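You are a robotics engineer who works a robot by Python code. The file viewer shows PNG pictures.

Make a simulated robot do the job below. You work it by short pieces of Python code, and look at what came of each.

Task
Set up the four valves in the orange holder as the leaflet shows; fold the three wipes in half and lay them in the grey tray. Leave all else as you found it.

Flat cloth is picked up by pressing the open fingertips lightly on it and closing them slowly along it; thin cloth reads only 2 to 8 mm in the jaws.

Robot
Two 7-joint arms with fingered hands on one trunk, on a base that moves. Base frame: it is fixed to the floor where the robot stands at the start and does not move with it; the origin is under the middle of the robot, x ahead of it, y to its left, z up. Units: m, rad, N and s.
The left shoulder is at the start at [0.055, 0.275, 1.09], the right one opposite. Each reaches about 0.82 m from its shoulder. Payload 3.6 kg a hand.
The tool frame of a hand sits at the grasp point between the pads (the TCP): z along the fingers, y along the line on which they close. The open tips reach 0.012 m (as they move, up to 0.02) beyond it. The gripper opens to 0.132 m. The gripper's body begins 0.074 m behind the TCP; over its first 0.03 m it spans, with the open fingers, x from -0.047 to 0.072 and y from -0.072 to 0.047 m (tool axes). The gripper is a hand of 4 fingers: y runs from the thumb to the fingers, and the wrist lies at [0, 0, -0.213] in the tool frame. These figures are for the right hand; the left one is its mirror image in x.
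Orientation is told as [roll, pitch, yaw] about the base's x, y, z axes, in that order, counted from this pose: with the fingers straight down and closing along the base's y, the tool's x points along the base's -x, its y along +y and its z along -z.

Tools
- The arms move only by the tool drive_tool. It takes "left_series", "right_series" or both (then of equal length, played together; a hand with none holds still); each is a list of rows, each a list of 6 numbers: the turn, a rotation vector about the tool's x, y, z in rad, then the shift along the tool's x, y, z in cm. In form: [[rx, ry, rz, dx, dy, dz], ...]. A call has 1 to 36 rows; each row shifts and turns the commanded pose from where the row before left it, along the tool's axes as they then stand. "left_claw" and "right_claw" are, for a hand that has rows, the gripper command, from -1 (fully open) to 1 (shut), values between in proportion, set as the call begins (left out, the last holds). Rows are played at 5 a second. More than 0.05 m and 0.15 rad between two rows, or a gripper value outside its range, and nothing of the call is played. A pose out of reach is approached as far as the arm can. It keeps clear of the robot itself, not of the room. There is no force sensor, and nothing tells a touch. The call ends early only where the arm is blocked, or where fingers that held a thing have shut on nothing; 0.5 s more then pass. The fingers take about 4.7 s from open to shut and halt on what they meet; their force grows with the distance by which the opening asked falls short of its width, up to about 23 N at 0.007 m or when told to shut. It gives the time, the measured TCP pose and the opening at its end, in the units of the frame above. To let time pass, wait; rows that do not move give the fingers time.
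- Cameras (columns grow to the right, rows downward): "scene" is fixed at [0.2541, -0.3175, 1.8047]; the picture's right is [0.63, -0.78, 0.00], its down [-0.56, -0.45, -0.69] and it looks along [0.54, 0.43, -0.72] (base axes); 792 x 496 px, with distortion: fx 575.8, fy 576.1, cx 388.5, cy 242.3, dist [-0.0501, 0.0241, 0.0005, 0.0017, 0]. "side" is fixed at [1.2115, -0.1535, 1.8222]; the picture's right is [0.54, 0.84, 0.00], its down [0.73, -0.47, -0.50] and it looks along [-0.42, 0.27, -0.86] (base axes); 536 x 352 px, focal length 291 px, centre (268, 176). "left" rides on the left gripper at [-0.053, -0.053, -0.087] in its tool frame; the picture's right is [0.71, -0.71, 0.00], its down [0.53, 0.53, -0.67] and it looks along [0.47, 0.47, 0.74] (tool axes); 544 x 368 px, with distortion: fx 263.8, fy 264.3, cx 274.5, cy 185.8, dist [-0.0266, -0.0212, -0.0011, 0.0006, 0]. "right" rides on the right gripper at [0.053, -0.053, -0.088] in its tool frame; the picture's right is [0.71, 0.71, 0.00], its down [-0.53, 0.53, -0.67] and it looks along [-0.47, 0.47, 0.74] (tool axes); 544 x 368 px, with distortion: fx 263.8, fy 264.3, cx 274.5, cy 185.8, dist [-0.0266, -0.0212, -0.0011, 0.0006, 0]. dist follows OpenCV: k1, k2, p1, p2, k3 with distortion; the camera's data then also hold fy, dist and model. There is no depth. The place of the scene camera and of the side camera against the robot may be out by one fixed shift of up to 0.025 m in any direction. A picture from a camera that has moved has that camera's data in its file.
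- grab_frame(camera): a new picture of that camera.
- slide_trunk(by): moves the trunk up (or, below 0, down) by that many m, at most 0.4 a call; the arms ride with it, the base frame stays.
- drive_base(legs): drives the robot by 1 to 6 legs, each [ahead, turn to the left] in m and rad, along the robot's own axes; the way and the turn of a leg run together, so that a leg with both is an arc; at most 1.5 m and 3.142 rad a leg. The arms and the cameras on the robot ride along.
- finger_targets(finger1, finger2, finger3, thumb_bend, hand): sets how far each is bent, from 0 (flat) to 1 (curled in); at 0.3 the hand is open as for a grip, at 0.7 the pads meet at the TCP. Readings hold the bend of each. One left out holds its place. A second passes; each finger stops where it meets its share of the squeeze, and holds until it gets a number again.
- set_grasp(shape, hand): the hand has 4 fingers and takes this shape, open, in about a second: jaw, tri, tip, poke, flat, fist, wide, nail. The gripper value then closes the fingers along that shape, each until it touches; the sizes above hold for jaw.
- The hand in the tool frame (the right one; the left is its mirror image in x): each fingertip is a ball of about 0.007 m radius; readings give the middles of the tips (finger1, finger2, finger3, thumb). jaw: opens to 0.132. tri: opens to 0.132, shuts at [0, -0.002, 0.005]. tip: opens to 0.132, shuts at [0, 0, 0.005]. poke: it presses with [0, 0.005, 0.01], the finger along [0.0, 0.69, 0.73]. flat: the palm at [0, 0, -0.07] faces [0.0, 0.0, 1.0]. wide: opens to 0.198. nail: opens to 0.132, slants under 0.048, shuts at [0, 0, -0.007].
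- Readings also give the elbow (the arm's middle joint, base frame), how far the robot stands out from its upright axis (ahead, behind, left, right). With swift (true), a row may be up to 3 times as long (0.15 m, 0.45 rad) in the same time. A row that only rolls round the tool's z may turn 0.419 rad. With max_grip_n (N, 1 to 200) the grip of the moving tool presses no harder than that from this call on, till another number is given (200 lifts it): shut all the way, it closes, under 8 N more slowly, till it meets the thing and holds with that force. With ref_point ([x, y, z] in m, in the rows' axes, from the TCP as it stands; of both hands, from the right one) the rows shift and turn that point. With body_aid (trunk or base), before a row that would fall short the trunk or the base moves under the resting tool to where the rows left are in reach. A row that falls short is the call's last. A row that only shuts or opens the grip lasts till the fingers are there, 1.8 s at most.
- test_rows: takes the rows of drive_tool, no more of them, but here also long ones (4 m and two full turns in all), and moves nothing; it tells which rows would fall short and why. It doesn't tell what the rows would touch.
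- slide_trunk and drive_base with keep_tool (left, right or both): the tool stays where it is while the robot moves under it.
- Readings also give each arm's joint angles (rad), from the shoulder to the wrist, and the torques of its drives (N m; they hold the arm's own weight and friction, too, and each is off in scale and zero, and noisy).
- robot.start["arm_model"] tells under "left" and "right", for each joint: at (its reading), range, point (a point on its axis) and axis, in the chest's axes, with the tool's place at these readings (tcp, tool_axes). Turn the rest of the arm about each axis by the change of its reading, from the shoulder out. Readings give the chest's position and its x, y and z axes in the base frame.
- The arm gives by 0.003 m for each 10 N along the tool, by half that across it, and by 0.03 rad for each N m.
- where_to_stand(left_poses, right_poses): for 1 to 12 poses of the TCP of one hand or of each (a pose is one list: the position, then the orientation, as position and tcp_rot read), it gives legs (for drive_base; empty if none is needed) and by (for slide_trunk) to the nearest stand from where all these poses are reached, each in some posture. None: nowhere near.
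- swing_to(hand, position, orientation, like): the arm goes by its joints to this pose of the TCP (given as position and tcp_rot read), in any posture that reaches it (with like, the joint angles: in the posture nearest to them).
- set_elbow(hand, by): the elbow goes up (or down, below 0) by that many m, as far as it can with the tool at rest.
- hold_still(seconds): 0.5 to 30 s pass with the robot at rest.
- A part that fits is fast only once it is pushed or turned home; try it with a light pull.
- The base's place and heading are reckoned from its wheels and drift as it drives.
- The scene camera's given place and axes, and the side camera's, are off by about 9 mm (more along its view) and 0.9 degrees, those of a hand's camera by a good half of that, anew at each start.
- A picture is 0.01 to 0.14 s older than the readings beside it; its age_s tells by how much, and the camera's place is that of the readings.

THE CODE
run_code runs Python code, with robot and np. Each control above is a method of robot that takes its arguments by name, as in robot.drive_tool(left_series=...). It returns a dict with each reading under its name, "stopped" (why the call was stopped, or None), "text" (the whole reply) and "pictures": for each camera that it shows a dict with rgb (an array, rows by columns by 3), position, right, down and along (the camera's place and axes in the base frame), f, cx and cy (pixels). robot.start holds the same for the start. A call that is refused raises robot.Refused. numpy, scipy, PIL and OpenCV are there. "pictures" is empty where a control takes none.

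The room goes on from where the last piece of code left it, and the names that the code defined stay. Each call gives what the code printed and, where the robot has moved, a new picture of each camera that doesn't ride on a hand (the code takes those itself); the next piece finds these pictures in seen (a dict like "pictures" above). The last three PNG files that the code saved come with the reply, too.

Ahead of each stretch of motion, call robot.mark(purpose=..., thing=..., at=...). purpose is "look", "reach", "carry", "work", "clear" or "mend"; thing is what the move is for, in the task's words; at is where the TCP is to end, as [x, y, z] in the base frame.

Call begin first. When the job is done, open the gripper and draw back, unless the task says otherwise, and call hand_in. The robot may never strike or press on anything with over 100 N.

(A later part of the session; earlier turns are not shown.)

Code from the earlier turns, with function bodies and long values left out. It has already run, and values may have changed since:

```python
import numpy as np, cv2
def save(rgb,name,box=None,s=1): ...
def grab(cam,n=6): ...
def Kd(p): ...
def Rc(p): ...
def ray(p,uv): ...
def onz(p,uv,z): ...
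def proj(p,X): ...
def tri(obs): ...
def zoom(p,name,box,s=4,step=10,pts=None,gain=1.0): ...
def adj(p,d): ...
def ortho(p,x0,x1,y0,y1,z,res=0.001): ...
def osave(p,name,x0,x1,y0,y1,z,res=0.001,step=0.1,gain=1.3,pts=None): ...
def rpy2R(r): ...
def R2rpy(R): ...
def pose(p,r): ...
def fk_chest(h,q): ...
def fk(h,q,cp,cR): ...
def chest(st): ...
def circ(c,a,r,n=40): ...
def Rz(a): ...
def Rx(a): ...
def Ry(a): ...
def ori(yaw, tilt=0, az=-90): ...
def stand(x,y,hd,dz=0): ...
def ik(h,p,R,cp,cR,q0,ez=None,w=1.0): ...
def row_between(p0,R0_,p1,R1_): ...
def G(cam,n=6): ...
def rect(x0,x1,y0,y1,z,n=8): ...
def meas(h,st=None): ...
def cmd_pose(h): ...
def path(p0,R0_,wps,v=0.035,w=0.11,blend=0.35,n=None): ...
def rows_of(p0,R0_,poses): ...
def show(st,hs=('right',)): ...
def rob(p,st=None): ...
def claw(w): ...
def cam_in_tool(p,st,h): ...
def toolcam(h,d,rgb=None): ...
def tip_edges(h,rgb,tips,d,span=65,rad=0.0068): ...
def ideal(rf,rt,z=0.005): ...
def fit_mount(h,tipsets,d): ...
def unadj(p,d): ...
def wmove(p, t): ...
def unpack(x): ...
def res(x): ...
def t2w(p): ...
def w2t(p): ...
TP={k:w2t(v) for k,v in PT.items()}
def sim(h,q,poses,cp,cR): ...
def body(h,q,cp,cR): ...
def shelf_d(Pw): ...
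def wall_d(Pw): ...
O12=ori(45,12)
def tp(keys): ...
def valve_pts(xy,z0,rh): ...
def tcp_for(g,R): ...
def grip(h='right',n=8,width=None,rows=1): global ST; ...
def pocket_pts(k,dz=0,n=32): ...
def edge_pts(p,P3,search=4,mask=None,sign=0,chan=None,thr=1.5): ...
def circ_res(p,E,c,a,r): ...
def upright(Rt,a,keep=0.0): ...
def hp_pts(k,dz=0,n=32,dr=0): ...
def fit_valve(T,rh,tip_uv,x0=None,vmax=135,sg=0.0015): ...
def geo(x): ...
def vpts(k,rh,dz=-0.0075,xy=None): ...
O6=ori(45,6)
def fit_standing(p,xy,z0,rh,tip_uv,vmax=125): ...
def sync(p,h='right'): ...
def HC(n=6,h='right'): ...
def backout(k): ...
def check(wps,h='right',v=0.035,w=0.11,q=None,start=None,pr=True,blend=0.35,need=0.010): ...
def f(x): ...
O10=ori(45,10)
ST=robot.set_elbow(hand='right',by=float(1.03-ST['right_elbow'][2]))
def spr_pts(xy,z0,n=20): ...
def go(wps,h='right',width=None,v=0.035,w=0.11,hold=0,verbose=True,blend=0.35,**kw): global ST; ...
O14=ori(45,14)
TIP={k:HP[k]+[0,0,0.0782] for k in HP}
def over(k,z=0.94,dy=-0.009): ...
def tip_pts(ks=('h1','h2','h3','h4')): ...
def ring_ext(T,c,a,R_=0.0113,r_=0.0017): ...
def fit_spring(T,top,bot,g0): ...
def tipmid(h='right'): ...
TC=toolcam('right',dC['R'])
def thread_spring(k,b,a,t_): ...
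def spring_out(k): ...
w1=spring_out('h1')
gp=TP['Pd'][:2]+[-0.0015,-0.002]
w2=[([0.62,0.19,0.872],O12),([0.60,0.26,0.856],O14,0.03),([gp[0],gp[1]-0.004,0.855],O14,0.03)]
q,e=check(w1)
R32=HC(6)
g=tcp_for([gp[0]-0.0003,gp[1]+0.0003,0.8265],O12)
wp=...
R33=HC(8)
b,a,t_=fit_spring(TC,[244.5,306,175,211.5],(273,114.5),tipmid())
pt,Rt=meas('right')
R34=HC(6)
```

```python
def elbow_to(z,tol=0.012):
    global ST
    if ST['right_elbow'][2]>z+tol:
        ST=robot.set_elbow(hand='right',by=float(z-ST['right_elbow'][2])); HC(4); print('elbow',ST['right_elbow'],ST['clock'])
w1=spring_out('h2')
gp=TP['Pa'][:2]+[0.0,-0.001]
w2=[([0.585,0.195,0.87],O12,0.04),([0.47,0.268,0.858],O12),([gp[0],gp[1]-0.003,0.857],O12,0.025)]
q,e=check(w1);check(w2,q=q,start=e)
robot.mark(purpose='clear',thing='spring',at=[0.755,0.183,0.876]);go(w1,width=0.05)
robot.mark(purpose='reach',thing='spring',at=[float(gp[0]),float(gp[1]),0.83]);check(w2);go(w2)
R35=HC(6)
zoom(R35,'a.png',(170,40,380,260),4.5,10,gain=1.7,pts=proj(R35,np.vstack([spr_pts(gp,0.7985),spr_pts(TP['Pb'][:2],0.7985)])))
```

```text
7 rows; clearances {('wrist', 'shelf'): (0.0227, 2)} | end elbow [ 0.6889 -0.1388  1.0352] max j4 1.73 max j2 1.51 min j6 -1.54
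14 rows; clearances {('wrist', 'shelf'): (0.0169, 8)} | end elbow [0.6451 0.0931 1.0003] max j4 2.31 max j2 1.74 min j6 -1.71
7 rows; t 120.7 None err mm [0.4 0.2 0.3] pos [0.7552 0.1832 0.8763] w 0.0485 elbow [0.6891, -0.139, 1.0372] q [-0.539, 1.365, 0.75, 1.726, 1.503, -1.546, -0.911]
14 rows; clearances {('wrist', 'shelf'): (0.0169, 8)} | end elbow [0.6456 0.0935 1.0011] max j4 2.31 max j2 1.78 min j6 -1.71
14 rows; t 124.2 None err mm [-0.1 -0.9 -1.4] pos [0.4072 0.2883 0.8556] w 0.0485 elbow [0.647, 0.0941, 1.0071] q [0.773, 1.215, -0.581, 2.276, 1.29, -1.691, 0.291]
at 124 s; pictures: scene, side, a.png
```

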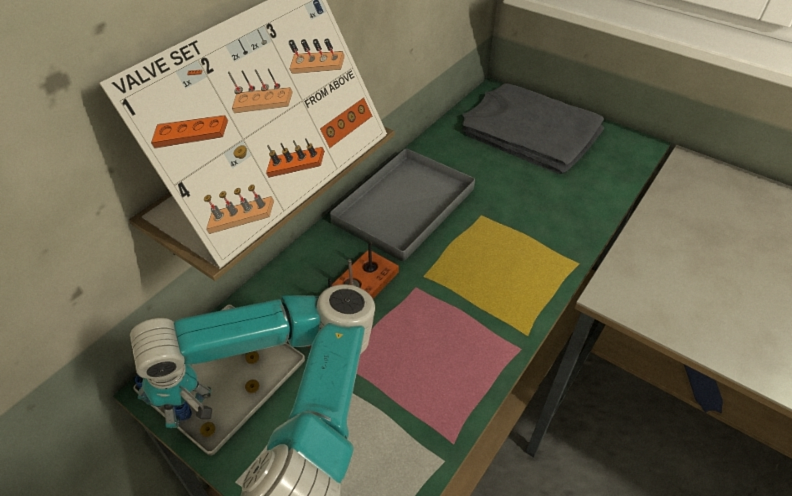

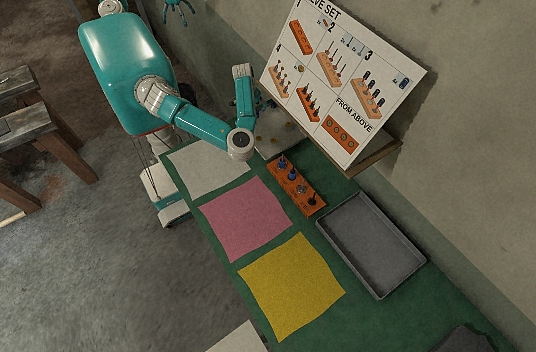

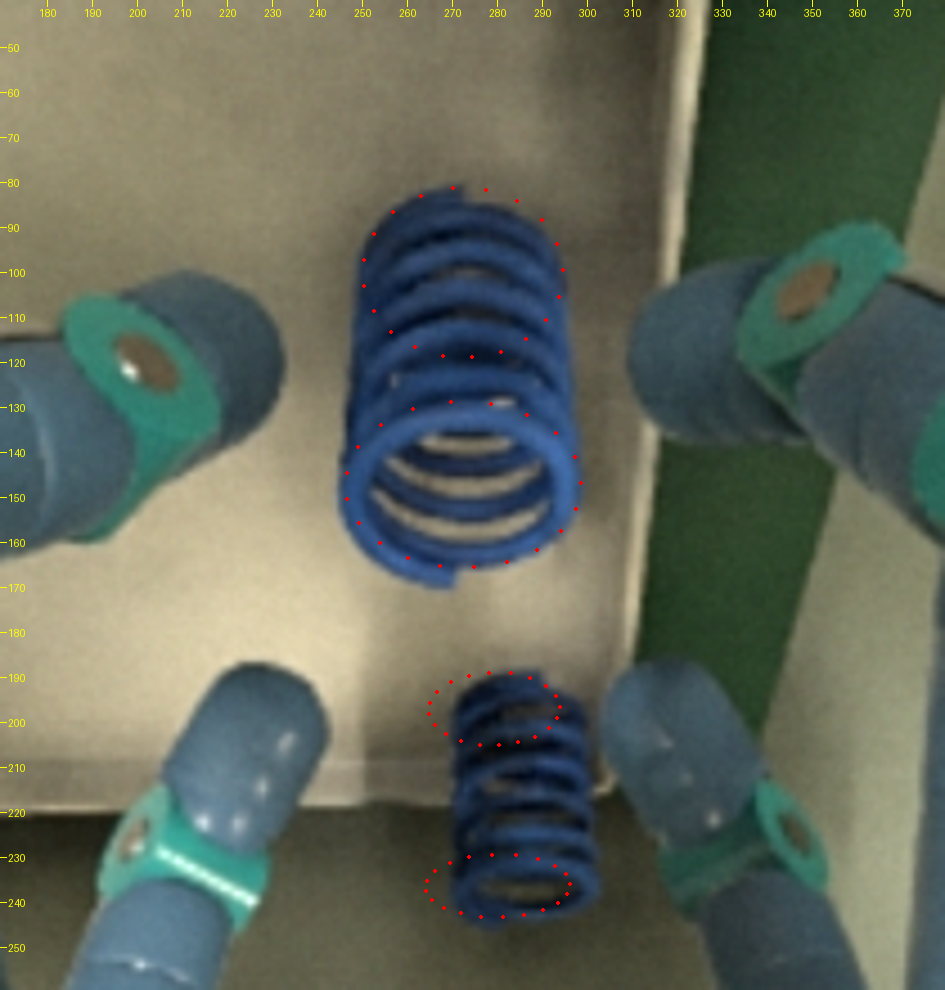

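```python
gpb=onz(R35,(286.5,237),0.837)[:2];print('Pb now',gpb,TP['Pb'])
g=tcp_for([gp[0]+0.0003,gp[1]+0.0003,0.8255],O12)
wp=[(g+[0,0,0.016],O12,0.012),(g,O12,0.012)]
check(wp);go(wp)
grip(n=5)
robot.mark(purpose='carry',thing='spring',at=[0.826,0.245,0.848])
pt,Rt=meas('right')
wp=[(pt+[0.003,0,0.02],O12,0.014),([0.48,0.262,0.856],O14,0.035),([0.59,0.212,0.872],O14,0.035),([0.655,0.205,0.938],O14),([0.80,0.215,0.94],O14),(over('h3'),O14,0.025)]
check(wp);go(wp)
R36=HC(8)
zoom(R36,'a.png',(150,10,400,240),4.5,10,gain=1.6,pts=proj(R36,np.vstack([tip_pts(('h4','h2','h3')),hp_pts('h3')])))
```

```text
Pb now [0.397  0.3925] [0.4021 0.3918 0.8353]
4 rows; clearances {} | end elbow [0.6461 0.0893 0.9939] max j4 2.27 max j2 1.21 min j6 -1.68
4 rows; t 125.4 None err mm [-0.3 -0.4  0.2] pos [0.4074 0.291  0.8306] w 0.0485 elbow [0.647, 0.0891, 0.995] q [0.726, 1.197, -0.618, 2.267, 1.206, -1.648, 0.288]
grip: t 126.7 None w 0.0219 [[0.0174, 0.0, 0.0058], [-0.0002, 0.0165, 0.0067], [-0.0178, 0.0001, 0.0054], [-0.0002, -0.0186, 0.0049]] pos [0.4074, 0.2916, 0.8305]
19 rows; clearances {('wrist', 'shelf'): (0.0195, 5), ('neck', 'shelf'): (0.0215, 18)} | end elbow [ 0.6713 -0.0543  1.1881] max j4 2.32 max j2 2.37 min j6 -1.65
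19 rows; t 131.1 None err mm [ 0.4 -0.3  0.8] pos [0.8262 0.2381 0.9408] w 0.0214 elbow [0.6722, -0.0549, 1.1881] q [0.607, 2.018, -0.915, 1.285, 2.199, -1.176, -1.299]
at 131 s; pictures: scene, side, a.png
```

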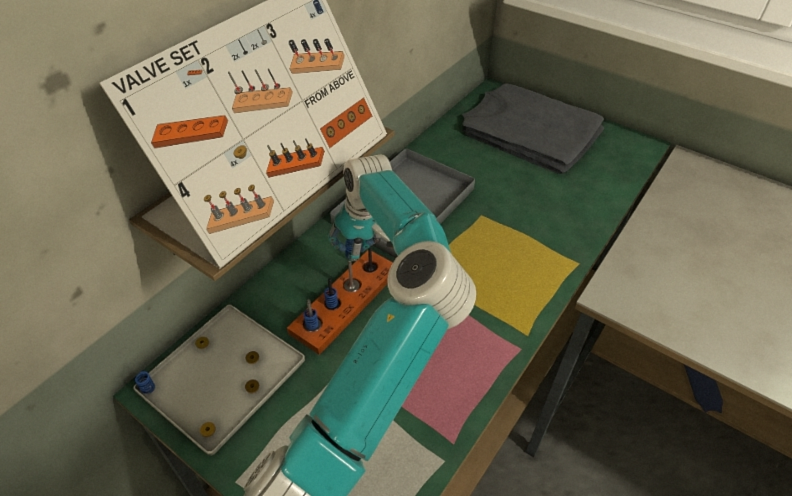

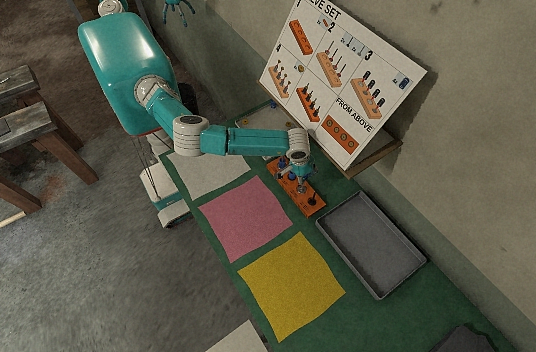

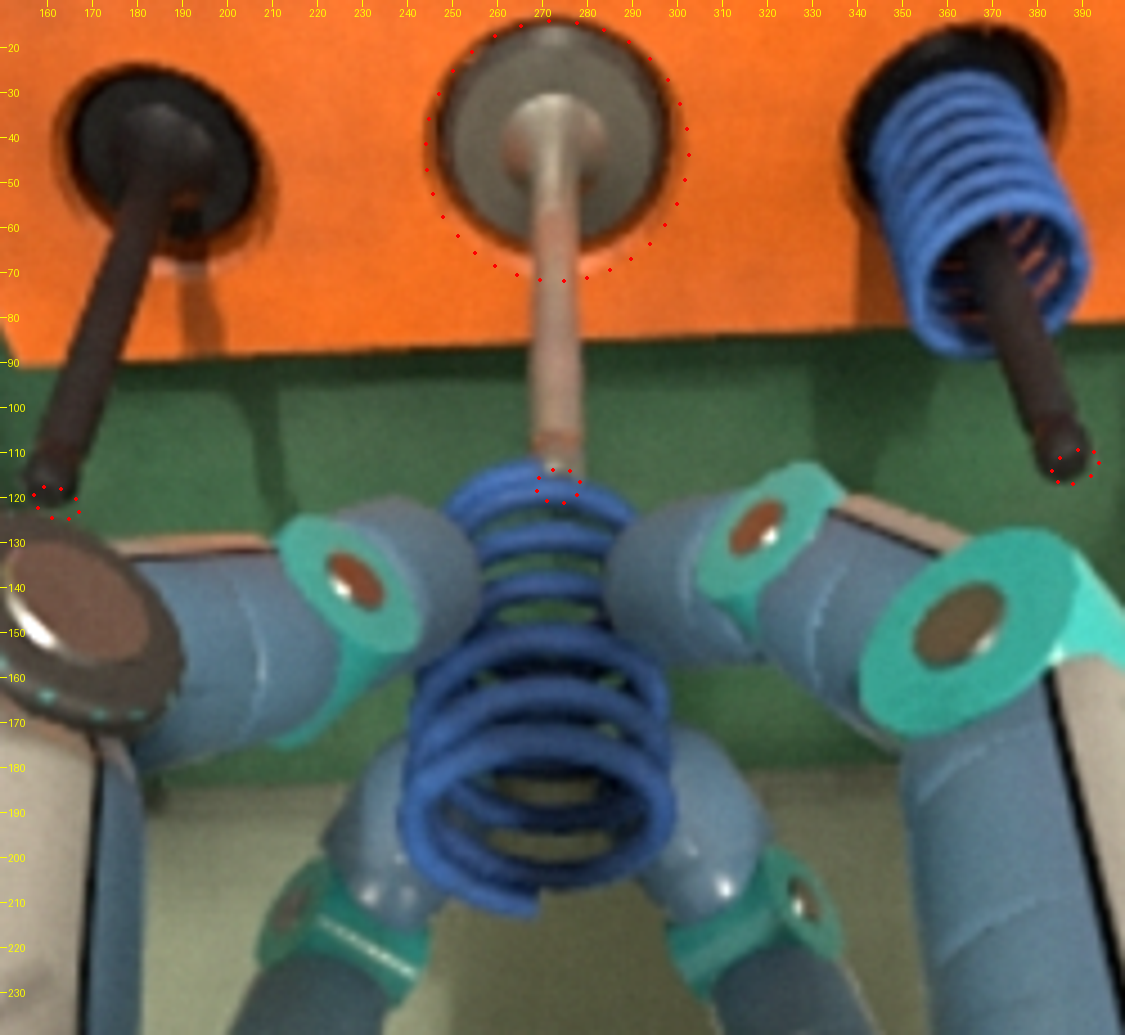

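```python
b,a,t_=fit_spring(TC,[238,299.7,172.5,210],(269.5,113.5),tipmid())
pt,Rt=meas('right');print('bottom',pt+Rt@b,'axis',Rt@a,TIP['h3'])
def thread_spring(k,b,a,t_,tl=(14,13,11)):
    pt,Rt=meas('right'); mid=(b+t_)/2; xy=TIP[k][:2]+[0,-0.001]; zt=TIP[k][2]
    Ra,Rb,Rc_=[ori(45,x) for x in tl]
    wp=[(np.r_[xy,zt+0.006]-Ra@b,Ra,0.008),(np.r_[xy,zt-0.004]-Ra@b,Ra,0.008),(np.r_[xy,zt-0.012]-Rb@mid,Rb,0.012),(np.r_[xy,zt-0.073]-Rc_@b,Rc_,0.012)]
    print('final axis',Rc_@a); check(wp); go(wp)
thread_spring('h3',b,a,t_,(14,14,12))
grip(width=0.046,n=5)
R37=HC(6)
zoom(R37,'a.png',(190,70,360,300),4,10,gain=1.7,pts=proj(R37,np.vstack([tip_pts(['h3']),spr_pts(TIP['h3'][:2],TIP['h3'][2]-0.081)])))
```

```text
spring fit [-0.0023 -0.0001  0.1392 -0.1372  0.0231] 4.3
bottom [0.8279 0.2418 0.9131] axis [ 0.0005  0.0446 -0.999 ] [0.8258 0.2473 0.8945]
final axis [-0.0014  0.0164 -0.9999]
12 rows; clearances {('wrist', 'shelf'): (0.0141, 4), ('neck', 'shelf'): (0.0202, 1)} | end elbow [ 0.6834 -0.0362  1.1498] max j4 1.31 max j2 2.01 min j6 -1.17
12 rows; t 134.0 None err mm [-0.2  0.3 -0.4] pos [0.824  0.2437 0.8489] w 0.0214 elbow [0.683, -0.0369, 1.1521] q [0.534, 1.894, -0.986, 1.299, 2.164, -1.0, -1.279]
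grip: t 135.1 None w 0.0444 [[0.0288, -0.0004, 0.0046], [0.0001, 0.0289, 0.0056], [-0.0294, 0.0002, 0.0051], [0.0003, -0.0296, 0.0063]] pos [0.8238, 0.2436, 0.8493]
at 135 s; pictures: scene, side, a.png
```

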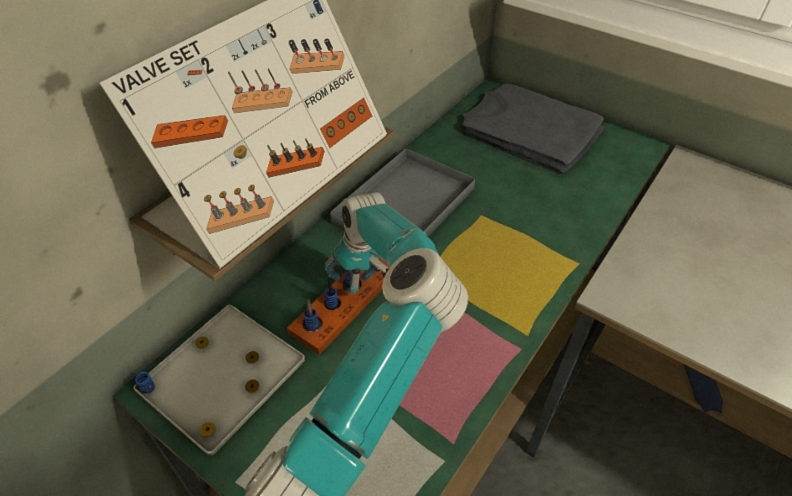

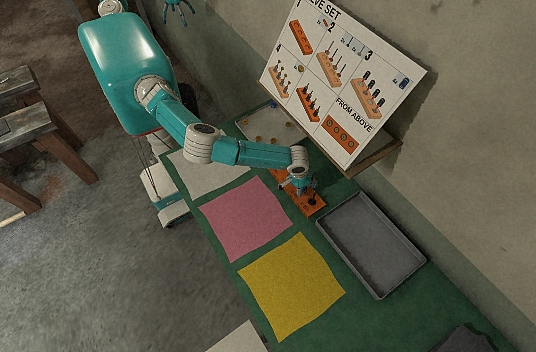

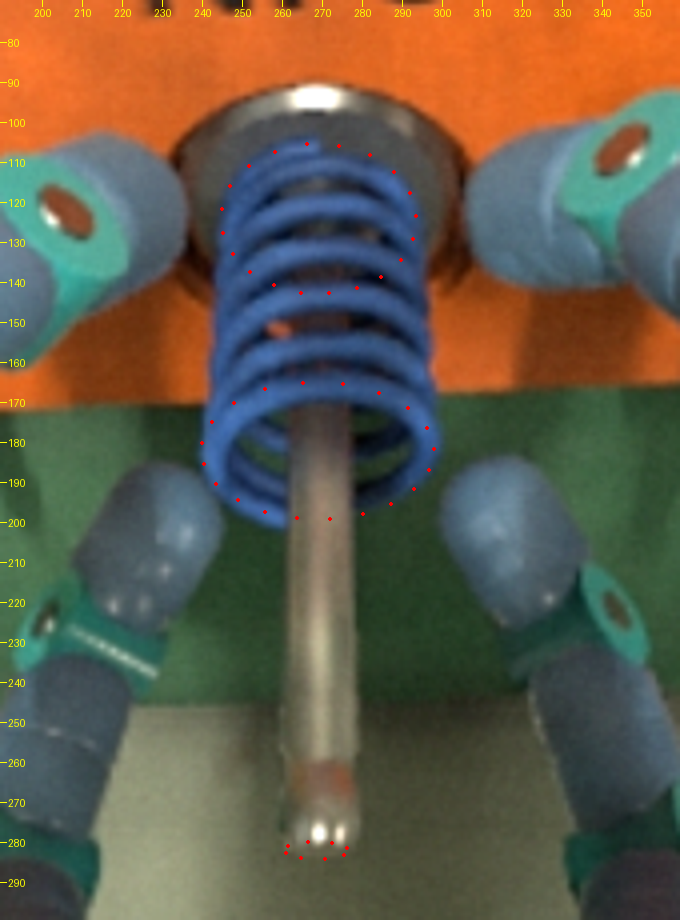

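```python
pt,Rt=meas('right')
w1=[(pt+[0.0,-0.002,0.02],O14,0.012),([pt[0]-0.006,0.183,0.876],O14,0.025)]
w2=[([0.60,0.195,0.87],O12,0.04),([0.50,0.275,0.856],O12),([gpb[0]+0.02,gpb[1]-0.03,0.856],O14,0.03),([gpb[0],gpb[1]-0.004,0.856],O14,0.025)]
q,e=check(w1);print(q);qq,_=check(w2,q=q,start=e,need=-1);print(qq)
cp,cR=chest(ST)
for ez in (1.05,1.03,1.01):
    q2=ik('right',e[0],e[1],cp,cR,np.array([-0.4,1.46,0.6,1.4,1.53,-1.55,-1.14]),ez=ez)[0]
    print(ez,end=' ');check(w2,q=q2,start=e,need=-1)
```

```text
7 rows; clearances {} | end elbow [ 0.6598 -0.0727  1.2131] max j4 1.5 max j2 2.14 min j6 -1.0
[ 0.4725  2.139  -1.1434  1.5038  2.4447 -0.8382 -1.4634]
18 rows; clearances {('wrist', 'shelf'): (0.0113, 9), ('fore', 'shelf'): (-0.0057, 11)} | end elbow [0.4983 0.1413 1.2503] max j4 2.25 max j2 2.82 min j6 -0.83
[-0.8862  2.823   0.6091  1.7625  2.1051 -0.5994 -0.0308]
1.05 18 rows; clearances {('wrist', 'shelf'): (0.0109, 9), ('fore', 'shelf'): (-0.0068, 11), ('fore2', 'shelf'): (0.0233, 17)} | end elbow [0.5096 0.1406 1.2429] max j4 2.22 max j2 2.79 min j6 -1.47
1.03 18 rows; clearances {('wrist', 'shelf'): (0.0109, 9), ('fore', 'shelf'): (0.0235, 11)} | end elbow [0.6008 0.1468 0.9847] max j4 2.24 max j2 1.6 min j6 -1.72
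1.01 18 rows; clearances {('wrist', 'shelf'): (0.0111, 9), ('fore', 'shelf'): (0.0274, 11)} | end elbow [0.5938 0.1467 0.9687] max j4 2.24 max j2 1.41 min j6 -1.77
at 135 s; pictures: none, as the robot has not moved
```

```python
w1=[(pt+[0.0,-0.002,0.02],O14,0.012),([pt[0]-0.012,0.165,0.885],O14,0.025)]
q,e=check(w1)
pm=np.array([0.62,0.175,0.885])
qm=ik('right',pm,O12,cp,cR,np.array([-0.3,1.3,0.5,2.15,1.35,-1.62,-0.35]),ez=1.0)[0];print(q,qm)
for s_ in np.linspace(0,1,9):
    qq=q+(qm-q)*s_;p_,R_,pts,_=fk('right',qq,cp,cR)
    print(p_,R_[:,2],'shelf',round(min(shelf_d(t2w(P_)).min()-r_ for P_,r_ in body('right',qq,cp,cR).values()),3))
```

```text
8 rows; clearances {} | end elbow [ 0.6503 -0.0831  1.2292] max j4 1.57 max j2 2.21 min j6 -1.0
[ 0.4865  2.2086 -1.1983  1.5698  2.4986 -0.8127 -1.5065] [-0.421   1.2618  0.7222  2.2179  1.4447 -1.7083 -0.4611]
[0.812 0.165 0.885] [-0.      0.2419 -0.9703] shelf 0.092
[0.7334 0.1965 0.8502] [-0.1534  0.1326 -0.9792] shelf 0.053
[0.6645 0.2099 0.8287] [-0.2493  0.0267 -0.968 ] shelf 0.048
[0.6109 0.2133 0.8197] [-0.2932 -0.0476 -0.9549] shelf 0.052
[0.5756 0.2125 0.8208] [-0.2977 -0.0742 -0.9518] shelf 0.051
[0.5594 0.2103 0.8295] [-0.2728 -0.0488 -0.9608] shelf 0.044
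[0.5624 0.2061 0.8437] [-0.2201  0.0209 -0.9753] shelf 0.041
[0.5836 0.1962 0.8623] [-0.1322  0.1162 -0.9844] shelf 0.042
[0.62  0.175 0.885] [-0.      0.2079 -0.9781] shelf 0.072
at 135 s; pictures: none, as the robot has not moved
```

```python
w1=[(pt+[0.0,-0.002,0.02],O14,0.012),([pt[0]-0.003,0.187,0.874],O12,0.025)]
check(w1)
robot.mark(purpose='clear',thing='spring',at=[0.82,0.187,0.874]);go(w1,width=0.05)
robot.mark(purpose='reach',thing='spring',at=[float(gpb[0]),float(gpb[1]),0.83])
ST=robot.set_elbow(hand='right',by=float(1.015-ST['right_elbow'][2]));print(ST['text'][:300]);HC(4);show(ST)
```

```text
6 rows; clearances {} | end elbow [ 0.6641 -0.0674  1.2046] max j4 1.46 max j2 2.1 min j6 -1.0
6 rows; t 136.8 None err mm [-0.2  0.1 -0.1] pos [0.8208 0.1871 0.8739] w 0.0483 elbow [0.664, -0.068, 1.206] q [0.478, 2.108, -1.11, 1.466, 2.382, -0.899, -1.421]
clock: 140.3
left_position: [-0.1606, 0.2151, 1.0007]
left_tcp_rot: [-0.002, -0.003, 1.567]
left_grip_width: 0.1318
left_shape: jaw
left_bend: [0.3, 0.3, 0.3, 0.3]
left_fingertips: [[-0.0731, 0.0001, 0.0051], [-0.0002, 0.0728, 0.0051], [0.0727, 0.0001, 0.0041], [0.0, -0.0732, 0.005]]
left_joint angl
t 140.3 stopped None chest z 1.0669
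right pos [np.float64(0.8207751483561917), np.float64(0.18699148021031875), np.float64(0.873957807600015)] rot [np.float64(0.1474903762014319), np.float64(-0.1465040504763646), np.float64(0.7775832162742194)] w 0.0483 elbow [0.6781, -0.108, 1.053] q [2.712, 2.405, -2.501, 1.415, 1.456, -1.508, -1.204]
at 140 s; pictures: scene, side
```

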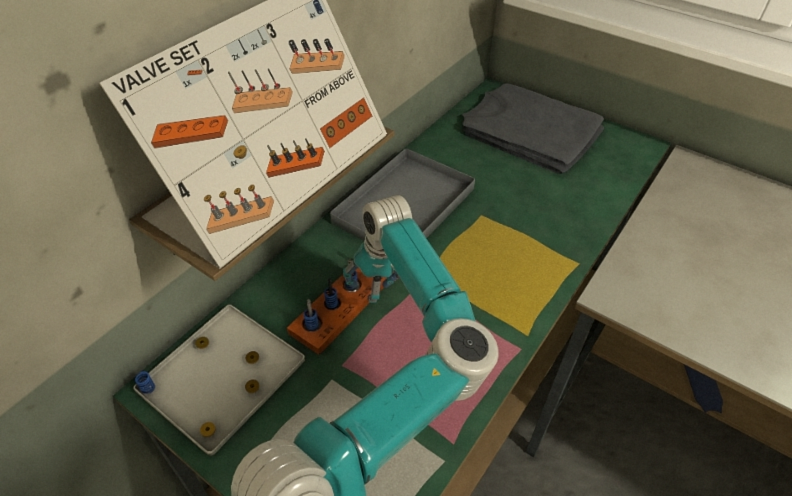

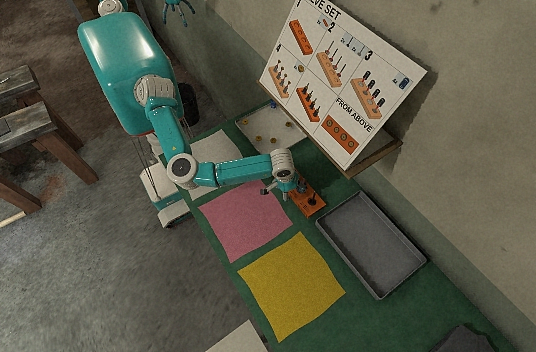

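```python
cp,cR=chest(ST);pt,Rt=meas('right')
qn=ik('right',pt,Rt,cp,cR,np.array(ST['right_joint angles']))[0];print(qn,fk('right',qn,cp,cR)[2][3])
def swing_sim(q,qm,n=11):
    for s_ in np.linspace(0,1,n):
        qq=q+(qm-q)*s_;p_,R_,pts,_=fk('right',qq,cp,cR)
        print(' ',p_,R_[:,2],'shelf',round(min(shelf_d(t2w(P_)).min()-r_ for P_,r_ in body('right',qq,cp,cR).values()),3))
for pm in ([0.62,0.15,0.90],[0.70,0.12,0.90]):
    qm=ik('right',np.array(pm),O12,cp,cR,np.array([-0.3,1.3,0.5,2.15,1.35,-1.62,-0.35]),ez=1.0)[0];print(pm,qm);swing_sim(qn,qm)
p,R=meas('right');rows=rows_of(p,R,path(p,R,w2));print(robot.test_rows(right_series=rows)['text'][:400])
check(w2,q=qn,need=-1)
```

```text
[ 2.718   2.4039 -2.5116  1.4114  1.4561 -1.5024 -1.2042] [ 0.6783 -0.1071  1.0532]
[0.62, 0.15, 0.9] [-0.5006  1.2231  0.8563  2.2719  1.491  -1.7586 -0.4731]
  [0.8208 0.187  0.874 ] [-0.0002  0.206  -0.9786] shelf 0.068
  [0.8448 0.1752 0.9576] [ 0.1782  0.1874 -0.966 ] shelf 0.071
  [0.8317 0.1974 1.0227] [ 0.3177  0.1697 -0.9329] shelf 0.03
  [0.7904 0.2398 1.0523] [ 0.3966  0.1682 -0.9025] shelf -0.016
  [0.733  0.2818 1.0446] [ 0.4075  0.179  -0.8955] shelf -0.032
  [0.6723 0.307  1.0113] [ 0.3551  0.1879 -0.9158] shelf -0.034
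  [0.62   0.3092 0.9697] [ 0.255   0.1858 -0.9489] shelf -0.034
  [0.5857 0.291  0.9337] [ 0.1335  0.1778 -0.975 ] shelf -0.034
  [0.5751 0.2575 0.9094] [ 0.0258  0.1777 -0.9838] shelf -0.009
  [0.5887 0.2109 0.8977] [-0.0292  0.1927 -0.9809] shelf 0.028
  [0.62 0.15 0.9 ] [-0.      0.2079 -0.9782] shelf 0.095
[0.7, 0.12, 0.9] [-0.6333  1.1542  1.0066  2.0632  1.4798 -1.7562 -0.7933]
  [0.8208 0.187  0.874 ] [-0.0002  0.206  -0.9786] shelf 0.068
  [0.8515 0.1727 0.9616] [ 0.1879  0.1852 -0.9646] shelf 0.072
  [0.842  0.1967 1.0301] [ 0.3306  0.1678 -0.9288] shelf 0.029
  [0.8026 0.2437 1.06  ] [ 0.4041  0.1691 -0.8989] shelf -0.016
  [0.7471 0.2904 1.0493] [ 0.4018  0.1818 -0.8975] shelf -0.029
  [0.69   0.3184 1.0115] [ 0.331   0.1887 -0.9246] shelf -0.034
  [0.6445 0.3211 0.9657] [ 0.2123  0.1821 -0.9601] shelf -0.034
  [0.6211 0.3007 0.9263] [ 0.0784  0.1724 -0.9819] shelf -0.031
  [0.6254 0.2609 0.8999] [-0.0281  0.1767 -0.9839] shelf -0.005
  [0.6554 0.2011 0.8892] [-0.0641  0.1974 -0.9783] shelf 0.049
  [0.7  0.12 0.9 ] [-0.      0.2079 -0.9782] shelf 0.134
every row is in reach
right fingertips at the last pose, as now bent (base frame): [[0.375, 0.37, 0.844], [0.375, 0.413, 0.855], [0.419, 0.412, 0.856], [0.42, 0.369, 0.844]]
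18 rows; clearances {('wrist', 'shelf'): (0.0116, 9), ('fore', 'shelf'): (0.0264, 11)} | end elbow [0.5729 0.1224 0.9803] max j4 2.24 max j2 2.86 min j6 -1.72
at 140 s; pictures: scene, side
```

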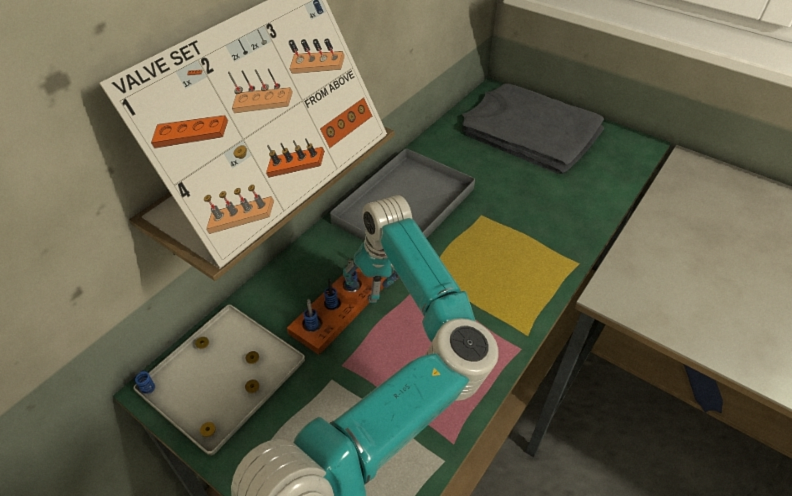

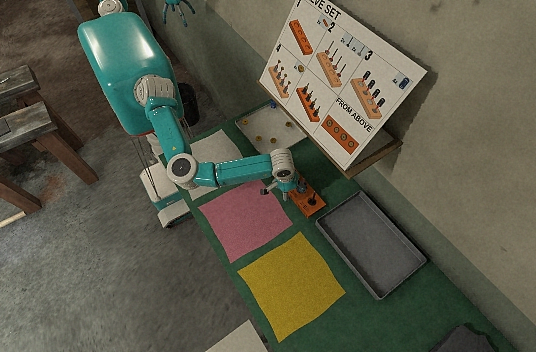

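```python
def hand_pts(p,R,r=0.031):
    out=[]
    for a,b in ((1,0),(0,1),(-1,0),(0,-1)):
        for rr,z in ((r,0.005),(r+0.012,-0.012),(r+0.02,-0.032),(0.042,-0.06)): out.append(p+R@np.array([a*rr,b*rr,z]))
    return np.array(out)
def stem_d(P_):
    return min((np.hypot(np.linalg.norm(P_[:,:2]-TIP[k][:2],axis=1),np.maximum(P_[:,2]-TIP[k][2],0))).min() for k in TIP)-0.012
def swing_eval(q,qm,n=15):
    sh=9;sd=9;zm=9
    for s_ in np.linspace(0,1,n):
        qq=q+(qm-q)*s_;p_,R_,pts,_=fk('right',qq,cp,cR)
        sh=min(sh,min(shelf_d(t2w(P_)).min()-r_ for P_,r_ in body('right',qq,cp,cR).values()));Hh=hand_pts(p_,R_);sd=min(sd,stem_d(Hh));zm=min(zm,Hh[:,2].min())
    return np.round([sh,sd,zm],3)
out=[]
for pm in ([0.42,0.26,0.92],[0.42,0.26,0.96],[0.50,0.2,0.92],[0.55,0.17,0.92],[0.35,0.28,0.93],[0.6,0.15,0.92]):
    for ez in (1.15,1.2,1.25,1.3):
        qm,e,pts,_=ik('right',np.array(pm),O12,cp,cR,np.array([2.04,1.5,-2.2,2.3,1.3,-0.93,0.39]),ez=ez)
        print(pm,ez,np.round(qm,2),round(e,3),swing_eval(qn,qm))
```

```text
[0.42, 0.26, 0.92] 1.15 [ 1.36  1.6  -1.14  2.38  1.59 -1.38  0.34] 0.0 [-0.034  0.028  0.865]
[0.42, 0.26, 0.92] 1.2 [ 1.91  1.62 -1.78  2.39  1.61 -1.2   0.33] 0.0 [-0.034  0.016  0.865]
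[0.42, 0.26, 0.92] 1.25 [ 2.38  1.52 -2.34  2.37  1.64 -1.    0.32] 0.0 [-0.034  0.005  0.865]
[0.42, 0.26, 0.92] 1.3 [ 2.55  1.43 -2.57  2.36  1.69 -0.88  0.3 ] 0.0 [-0.034  0.001  0.865]
[0.42, 0.26, 0.96] 1.15 [ 1.33  1.59 -0.94  2.35  1.7  -1.51  0.31] 0.0 [-0.034  0.029  0.865]
[0.42, 0.26, 0.96] 1.2 [ 1.88  1.64 -1.59  2.36  1.73 -1.32  0.28] 0.0 [-0.034  0.017  0.865]
[0.42, 0.26, 0.96] 1.25 [ 2.43  1.58 -2.25  2.34  1.77 -1.13  0.25] 0.0 [-0.034  0.005  0.865]
[0.42, 0.26, 0.96] 1.3 [ 2.68  1.47 -2.57  2.33  1.83 -0.98  0.21] 0.0 [-0.034  0.     0.865]
[0.5, 0.2, 0.92] 1.15 [ 2.45  2.07 -2.36  2.48  1.56 -1.33  0.02] 0.0 [ 0.009 -0.002  0.865]
[0.5, 0.2, 0.92] 1.2 [ 0.97  2.05 -0.89  2.48  1.72 -1.14  0.01] 0.0 [0.011 0.029 0.865]
[0.5, 0.2, 0.92] 1.25 [ 0.39  2.22 -0.39  2.45  1.83 -0.93 -0.05] 0.0 [0.01  0.029 0.865]
[0.5, 0.2, 0.92] 1.3 [ 0.18  2.43 -0.31  2.44  1.98 -0.7  -0.16] 0.0 [0.015 0.029 0.865]
[0.55, 0.17, 0.92] 1.15 [ 1.9   2.25 -1.84  2.47  1.64 -1.3  -0.23] 0.0 [0.05  0.011 0.865]
[0.55, 0.17, 0.92] 1.2 [ 1.34  2.25 -1.36  2.47  1.74 -1.11 -0.25] 0.0 [0.055 0.027 0.865]
[0.55, 0.17, 0.92] 1.25 [ 0.83  2.33 -0.95  2.46  1.86 -0.91 -0.31] 0.0 [0.058 0.029 0.865]
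[0.55, 0.17, 0.92] 1.3 [ 0.45  2.48 -0.72  2.44  2.04 -0.68 -0.44] 0.0 [0.061 0.029 0.865]
[0.35, 0.28, 0.93] 1.15 [ 1.53  1.33 -1.22  2.31  1.59 -1.46  0.54] 0.0 [-0.034  0.027  0.865]
[0.35, 0.28, 0.93] 1.2 [ 1.84  1.36 -1.6   2.32  1.63 -1.27  0.53] 0.0 [-0.034  0.02   0.865]
[0.35, 0.28, 0.93] 1.25 [ 2.17  1.32 -1.99  2.31  1.68 -1.07  0.51] 0.0 [-0.034  0.013  0.865]
[0.35, 0.28, 0.93] 1.3 [ 2.45  1.2  -2.35  2.3   1.78 -0.85  0.47] 0.0 [-0.034  0.008  0.865]
[0.6, 0.15, 0.92] 1.15 [ 1.78  2.39 -1.78  2.38  1.69 -1.28 -0.47] 0.0 [0.068 0.021 0.865]
[0.6, 0.15, 0.92] 1.2 [ 1.37  2.38 -1.48  2.38  1.79 -1.09 -0.51] 0.0 [0.068 0.029 0.865]
[0.6, 0.15, 0.92] 1.25 [ 0.95  2.42 -1.19  2.38  1.92 -0.89 -0.58] 0.0 [0.068 0.029 0.865]
[0.6, 0.15, 0.92] 1.3 [ 0.55  2.53 -0.96  2.36  2.14 -0.67 -0.74] 0.0 [0.068 0.029 0.865]
at 140 s; pictures: none, as the robot has not moved
```

```python
wp=[([0.56,0.185,0.885],O14,0.035),([0.47,0.235,0.885],O14,0.025),([0.40,0.28,0.88],O14,0.025)]
p,R=meas('right');rows=rows_of(p,R,path(p,R,wp));print(robot.test_rows(right_series=rows)['text'][:300])
# worst case over all elbow places, at each corner of the path
for w_ in wp:
    worst=[]
    for ez in (1.0,1.1,1.2,1.3):
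        qm=ik('right',np.array(w_[0]),w_[1],cp,cR,np.array([1.3,1.5,-1.2,2.3,1.5,-1.3,0.3]),ez=ez)[0]
        worst.append(round(min(shelf_d(t2w(P_)).min()-r_ for P_,r_ in body('right',qm,cp,cR).values()),3))
    print(w_[0],worst);assert min(worst)>0.015
go(wp)
```

```text
every row is in reach
right fingertips at the last pose, as now bent (base frame): [[0.378, 0.261, 0.869], [0.378, 0.304, 0.879], [0.422, 0.303, 0.88], [0.423, 0.26, 0.868]]
[0.56, 0.185, 0.885] [np.float64(0.064), np.float64(0.063), np.float64(0.063), np.float64(0.065)]
[0.47, 0.235, 0.885] [np.float64(0.047), np.float64(0.045), np.float64(0.043), np.float64(0.042)]
[0.4, 0.28, 0.88] [np.float64(0.045), np.float64(0.023), np.float64(0.022), np.float64(0.042)]
18 rows; t 144.4 None err mm [ 0.4  1.2 -0.8] pos [0.4004 0.2812 0.8792] w 0.0483 elbow [0.618, 0.0952, 1.2208] q [2.063, 1.438, -2.101, 2.351, 1.466, -0.991, 0.483]
at 144 s; pictures: scene, side
```

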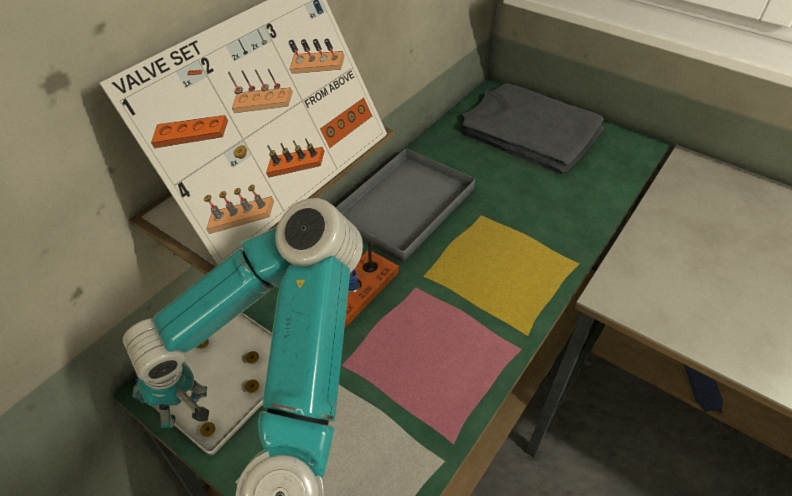

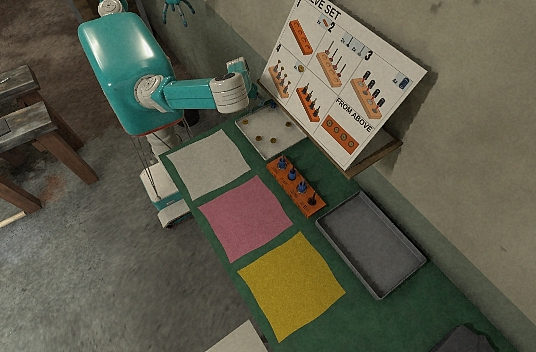

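```python
def sim_paths(paths,q,cp,cR,start):
    info=[]
    for wps in paths:
        poses=path(start[0],start[1],wps);qs=np.array(sim('right',q,poses,cp,cR));q=qs[-1];start=poses[-1]
        sh=min(min(shelf_d(t2w(P_)).min()-r_ for P_,r_ in body('right',qq,cp,cR).values()) for qq in qs)
        el=np.array([fk('right',qq,cp,cR)[2][3] for qq in qs])
        info.append('j2max %.2f j4 %.2f-%.2f j6 %.2f sh %.3f el %.2f-%.2f'%(qs[:,1].max(),qs[:,3].min(),qs[:,3].max(),qs[:,5].min(),sh,el[:,2].min(),el[:,2].max()))
    return info
O0=ori(45,0);O13=ori(45,13)
gP=np.array([gpb[0],gpb[1]-0.001,0.8305])
paths=[[([gpb[0],gpb[1]-0.004,0.856],O14),(gP,O12)],
 [(gP+[0.003,-0.003,0.02],O14),([0.50,0.275,0.853],O14),([0.60,0.215,0.87],O14),([0.66,0.205,0.938],O14),([0.86,0.21,0.94],O14),(over('h4'),ori(45,16))],
 [(over('h4',0.85,-0.003),O13)],[(over('h4',0.87,-0.005),O13),([0.885,0.187,0.875],O12)],
 [([0.6,0.195,0.868],O10),([0.54,0.30,0.84],O0),([0.528,0.388,0.812],O0)],
 [([0.53,0.37,0.83],O0),([0.57,0.25,0.84],O6),([0.64,0.21,0.90],O13),([0.86,0.22,0.915],O13),(over('h4',0.915,-0.002),O13)]]
pt,Rt=meas('right')
for dz in (0,0.04,0.07):
    for ez in (0.98,1.0,1.02):
        cp,cR=chest(ST);cp=cp+[0,0,dz]
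        q=ik('right',pt,Rt,cp,cR,np.array([0.77,1.2,-0.58,2.27,1.29,-1.69,0.29]),ez=ez)[0]
        print(dz,ez,np.round(q,2));print('   '+'\n   '.join(sim_paths(paths,q,cp,cR,(pt,Rt))))
```

```text
0 0.98 [ 0.72  1.11 -0.42  2.33  1.26 -1.86  0.31]
   j2max 1.10 j4 1.85-2.30 j6 -1.86 sh 0.049 el 0.96-0.98
   j2max 1.62 j4 0.85-2.24 j6 -1.74 sh 0.014 el 0.96-1.09
   j2max 1.58 j4 0.82-0.85 j6 -1.56 sh 0.019 el 1.04-1.08
   j2max 1.56 j4 0.83-1.04 j6 -1.48 sh 0.029 el 1.05-1.07
   j2max 2.70 j4 1.06-2.15 j6 -1.45 sh -0.038 el 1.06-1.23
   j2max 2.70 j4 0.80-2.07 j6 -1.56 sh -0.038 el 1.06-1.23
0 1.0 [ 0.77  1.17 -0.49  2.33  1.29 -1.79  0.34]
   j2max 1.16 j4 1.85-2.31 j6 -1.78 sh 0.042 el 0.98-1.00
   j2max 1.74 j4 0.85-2.25 j6 -1.69 sh 0.014 el 0.98-1.12
   j2max 1.63 j4 0.82-0.85 j6 -1.51 sh 0.019 el 1.05-1.09
   j2max 1.63 j4 0.83-1.04 j6 -1.44 sh 0.029 el 1.06-1.09
   j2max 2.68 j4 1.05-2.14 j6 -1.37 sh -0.038 el 1.08-1.22
   j2max 2.67 j4 0.80-2.07 j6 -1.52 sh -0.038 el 1.08-1.22
0 1.02 [ 0.82  1.23 -0.57  2.33  1.32 -1.71  0.36]
   j2max 1.22 j4 1.86-2.31 j6 -1.71 sh 0.035 el 0.99-1.02
   j2max 2.37 j4 0.87-2.25 j6 -1.64 sh 0.014 el 0.99-1.27
   j2max 1.81 j4 0.84-0.88 j6 -1.31 sh 0.019 el 1.10-1.14
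   j2max 1.94 j4 0.85-1.08 j6 -1.22 sh 0.028 el 1.11-1.16
   j2max 2.73 j4 1.10-2.19 j6 -1.07 sh -0.038 el 1.16-1.27
   j2max 2.72 j4 0.81-2.11 j6 -1.38 sh -0.038 el 1.12-1.27
0.04 0.98 [ 0.6   1.02 -0.41  2.32  1.11 -1.86  0.25]
   j2max 1.01 j4 1.82-2.29 j6 -1.86 sh 0.052 el 0.97-0.98
   j2max 1.54 j4 0.88-2.23 j6 -1.72 sh 0.015 el 0.97-1.10
   j2max 1.51 j4 0.80-0.88 j6 -1.51 sh 0.019 el 1.06-1.10
   j2max 1.48 j4 0.81-1.04 j6 -1.44 sh 0.028 el 1.06-1.08
   j2max 1.68 j4 1.06-2.15 j6 -1.65 sh 0.014 el 1.01-1.14
   j2max 1.75 j4 0.82-2.08 j6 -1.66 sh 0.008 el 1.01-1.16
0.04 1.0 [ 0.64  1.09 -0.47  2.32  1.14 -1.79  0.28]
   j2max 1.08 j4 1.83-2.30 j6 -1.79 sh 0.046 el 0.98-1.00
   j2max 1.60 j4 0.88-2.23 j6 -1.67 sh 0.014 el 0.98-1.12
   j2max 1.56 j4 0.80-0.88 j6 -1.46 sh 0.019 el 1.07-1.11
   j2max 1.55 j4 0.81-1.04 j6 -1.39 sh 0.028 el 1.07-1.10
   j2max 2.73 j4 1.06-2.14 j6 -1.33 sh -0.038 el 1.10-1.26
   j2max 2.73 j4 0.82-2.07 j6 -1.46 sh -0.038 el 1.10-1.26
0.04 1.02 [ 0.68  1.15 -0.55  2.32  1.17 -1.72  0.31]
   j2max 1.14 j4 1.83-2.30 j6 -1.72 sh 0.038 el 1.00-1.02
   j2max 1.73 j4 0.88-2.23 j6 -1.62 sh 0.014 el 1.00-1.16
   j2max 1.60 j4 0.80-0.88 j6 -1.42 sh 0.019 el 1.07-1.12
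   j2max 1.61 j4 0.81-1.04 j6 -1.36 sh 0.028 el 1.08-1.12
   j2max 2.71 j4 1.06-2.13 j6 -1.26 sh -0.038 el 1.12-1.25
   j2max 2.70 j4 0.82-2.06 j6 -1.43 sh -0.038 el 1.11-1.25
0.07 0.98 [ 0.51  0.95 -0.39  2.3   0.98 -1.86  0.18]
   j2max 0.94 j4 1.79-2.27 j6 -1.85 sh 0.056 el 0.98-0.98
   j2max 1.47 j4 0.89-2.21 j6 -1.70 sh 0.015 el 0.98-1.11
   j2max 1.45 j4 0.76-0.88 j6 -1.47 sh 0.019 el 1.07-1.11
   j2max 1.41 j4 0.78-1.03 j6 -1.41 sh 0.028 el 1.08-1.09
   j2max 1.48 j4 1.05-2.14 j6 -1.65 sh 0.014 el 1.02-1.11
   j2max 1.55 j4 0.82-2.07 j6 -1.65 sh 0.008 el 1.02-1.14
0.07 1.0 [ 0.54  1.02 -0.46  2.3   1.02 -1.79  0.23]
   j2max 1.01 j4 1.79-2.28 j6 -1.78 sh 0.049 el 0.99-1.00
   j2max 1.54 j4 0.89-2.21 j6 -1.65 sh 0.015 el 0.99-1.13
   j2max 1.50 j4 0.76-0.88 j6 -1.42 sh 0.019 el 1.08-1.12
   j2max 1.47 j4 0.78-1.03 j6 -1.36 sh 0.028 el 1.08-1.11
   j2max 1.67 j4 1.05-2.13 j6 -1.60 sh 0.014 el 1.03-1.16
   j2max 1.71 j4 0.82-2.07 j6 -1.60 sh 0.008 el 1.03-1.18
0.07 1.02 [ 0.59  1.08 -0.53  2.3   1.06 -1.72  0.27]
   j2max 1.07 j4 1.79-2.28 j6 -1.72 sh 0.041 el 1.00-1.02
   j2max 1.66 j4 0.89-2.21 j6 -1.60 sh 0.014 el 1.00-1.16
   j2max 1.55 j4 0.76-0.88 j6 -1.37 sh 0.019 el 1.09-1.13
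   j2max 1.55 j4 0.78-1.03 j6 -1.32 sh 0.028 el 1.09-1.13
   j2max 2.76 j4 1.04-2.11 j6 -1.23 sh -0.038 el 1.13-1.28
   j2max 2.75 j4 0.82-2.05 j6 -1.40 sh -0.038 el 1.12-1.28
at 144 s; pictures: none, as the robot has not moved
```

```python
ST=robot.slide_trunk(by=0.07,keep_tool='right');HC(3);show(ST)
ST=robot.set_elbow(hand='right',by=float(0.975-ST['right_elbow'][2]));HC(4);show(ST);print(ST['chest position'],ST['chest axes'])
```

```text
t 146.0 stopped None chest z 1.1364
right pos [np.float64(0.4003657163128971), np.float64(0.28070475996176597), np.float64(0.8790262452127238)] rot [np.float64(0.16792368073288133), np.float64(-0.17009147832287974), np.float64(0.7689704846576735)] w 0.0483 elbow [0.6041, 0.1261, 1.264] q [1.855, 1.302, -2.161, 2.293, 1.225, -0.86, 0.639]
t 148.8 stopped None chest z 1.1355
right pos [np.float64(0.4006088594492173), np.float64(0.28065077820812206), np.float64(0.879628004195557)] rot [np.float64(0.17316828493916048), np.float64(-0.16787524878184867), np.float64(0.7703236525807465)] w 0.0483 elbow [0.6081, 0.0651, 0.97] q [0.473, 0.897, -0.365, 2.274, 0.965, -1.894, 0.138]
[0.1002, -0.0984, 1.1355] [[0.0065, 0.9994, -0.0338], [-1.0, 0.0065, 0.0], [0.0002, 0.0338, 0.9994]]
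at 149 s; pictures: scene, side
```

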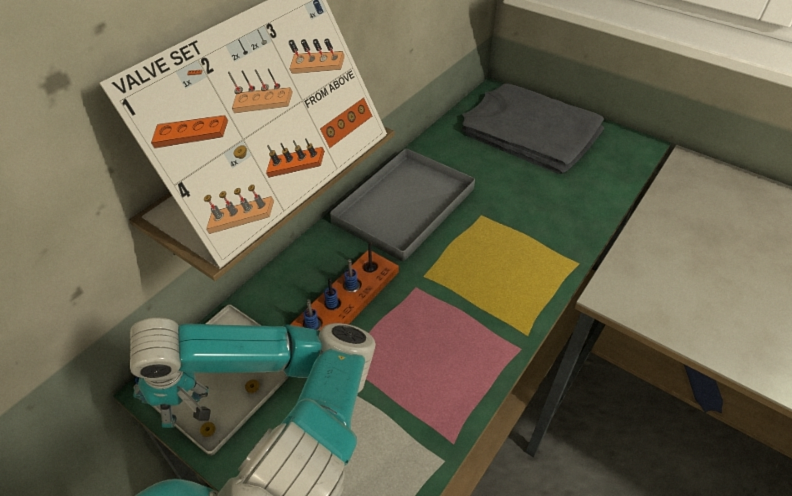

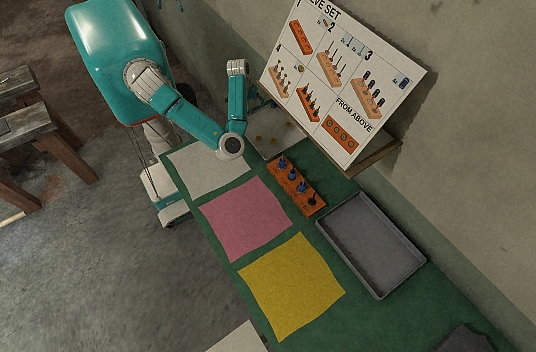

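```python
wp=[([gpb[0]+0.001,gpb[1]-0.04,0.86],O14,0.03),([gpb[0],gpb[1]-0.004,0.857],O14,0.02)]
check(wp);go(wp)
R38=HC(6)
zoom(R38,'a.png',(170,40,380,260),4.5,10,gain=1.8,pts=proj(R38,spr_pts(gpb,0.7985)))
```

```text
7 rows; clearances {} | end elbow [0.5696 0.1215 0.9767] max j4 2.26 max j2 0.89 min j6 -1.88
7 rows; t 150.5 None err mm [ 0.   1.  -0.2] pos [0.397  0.3895 0.8568] w 0.0483 elbow [0.5819, 0.126, 0.998] q [0.721, 0.852, -0.578, 1.829, 0.944, -1.679, -0.009]
at 151 s; pictures: scene, side, a.png
```

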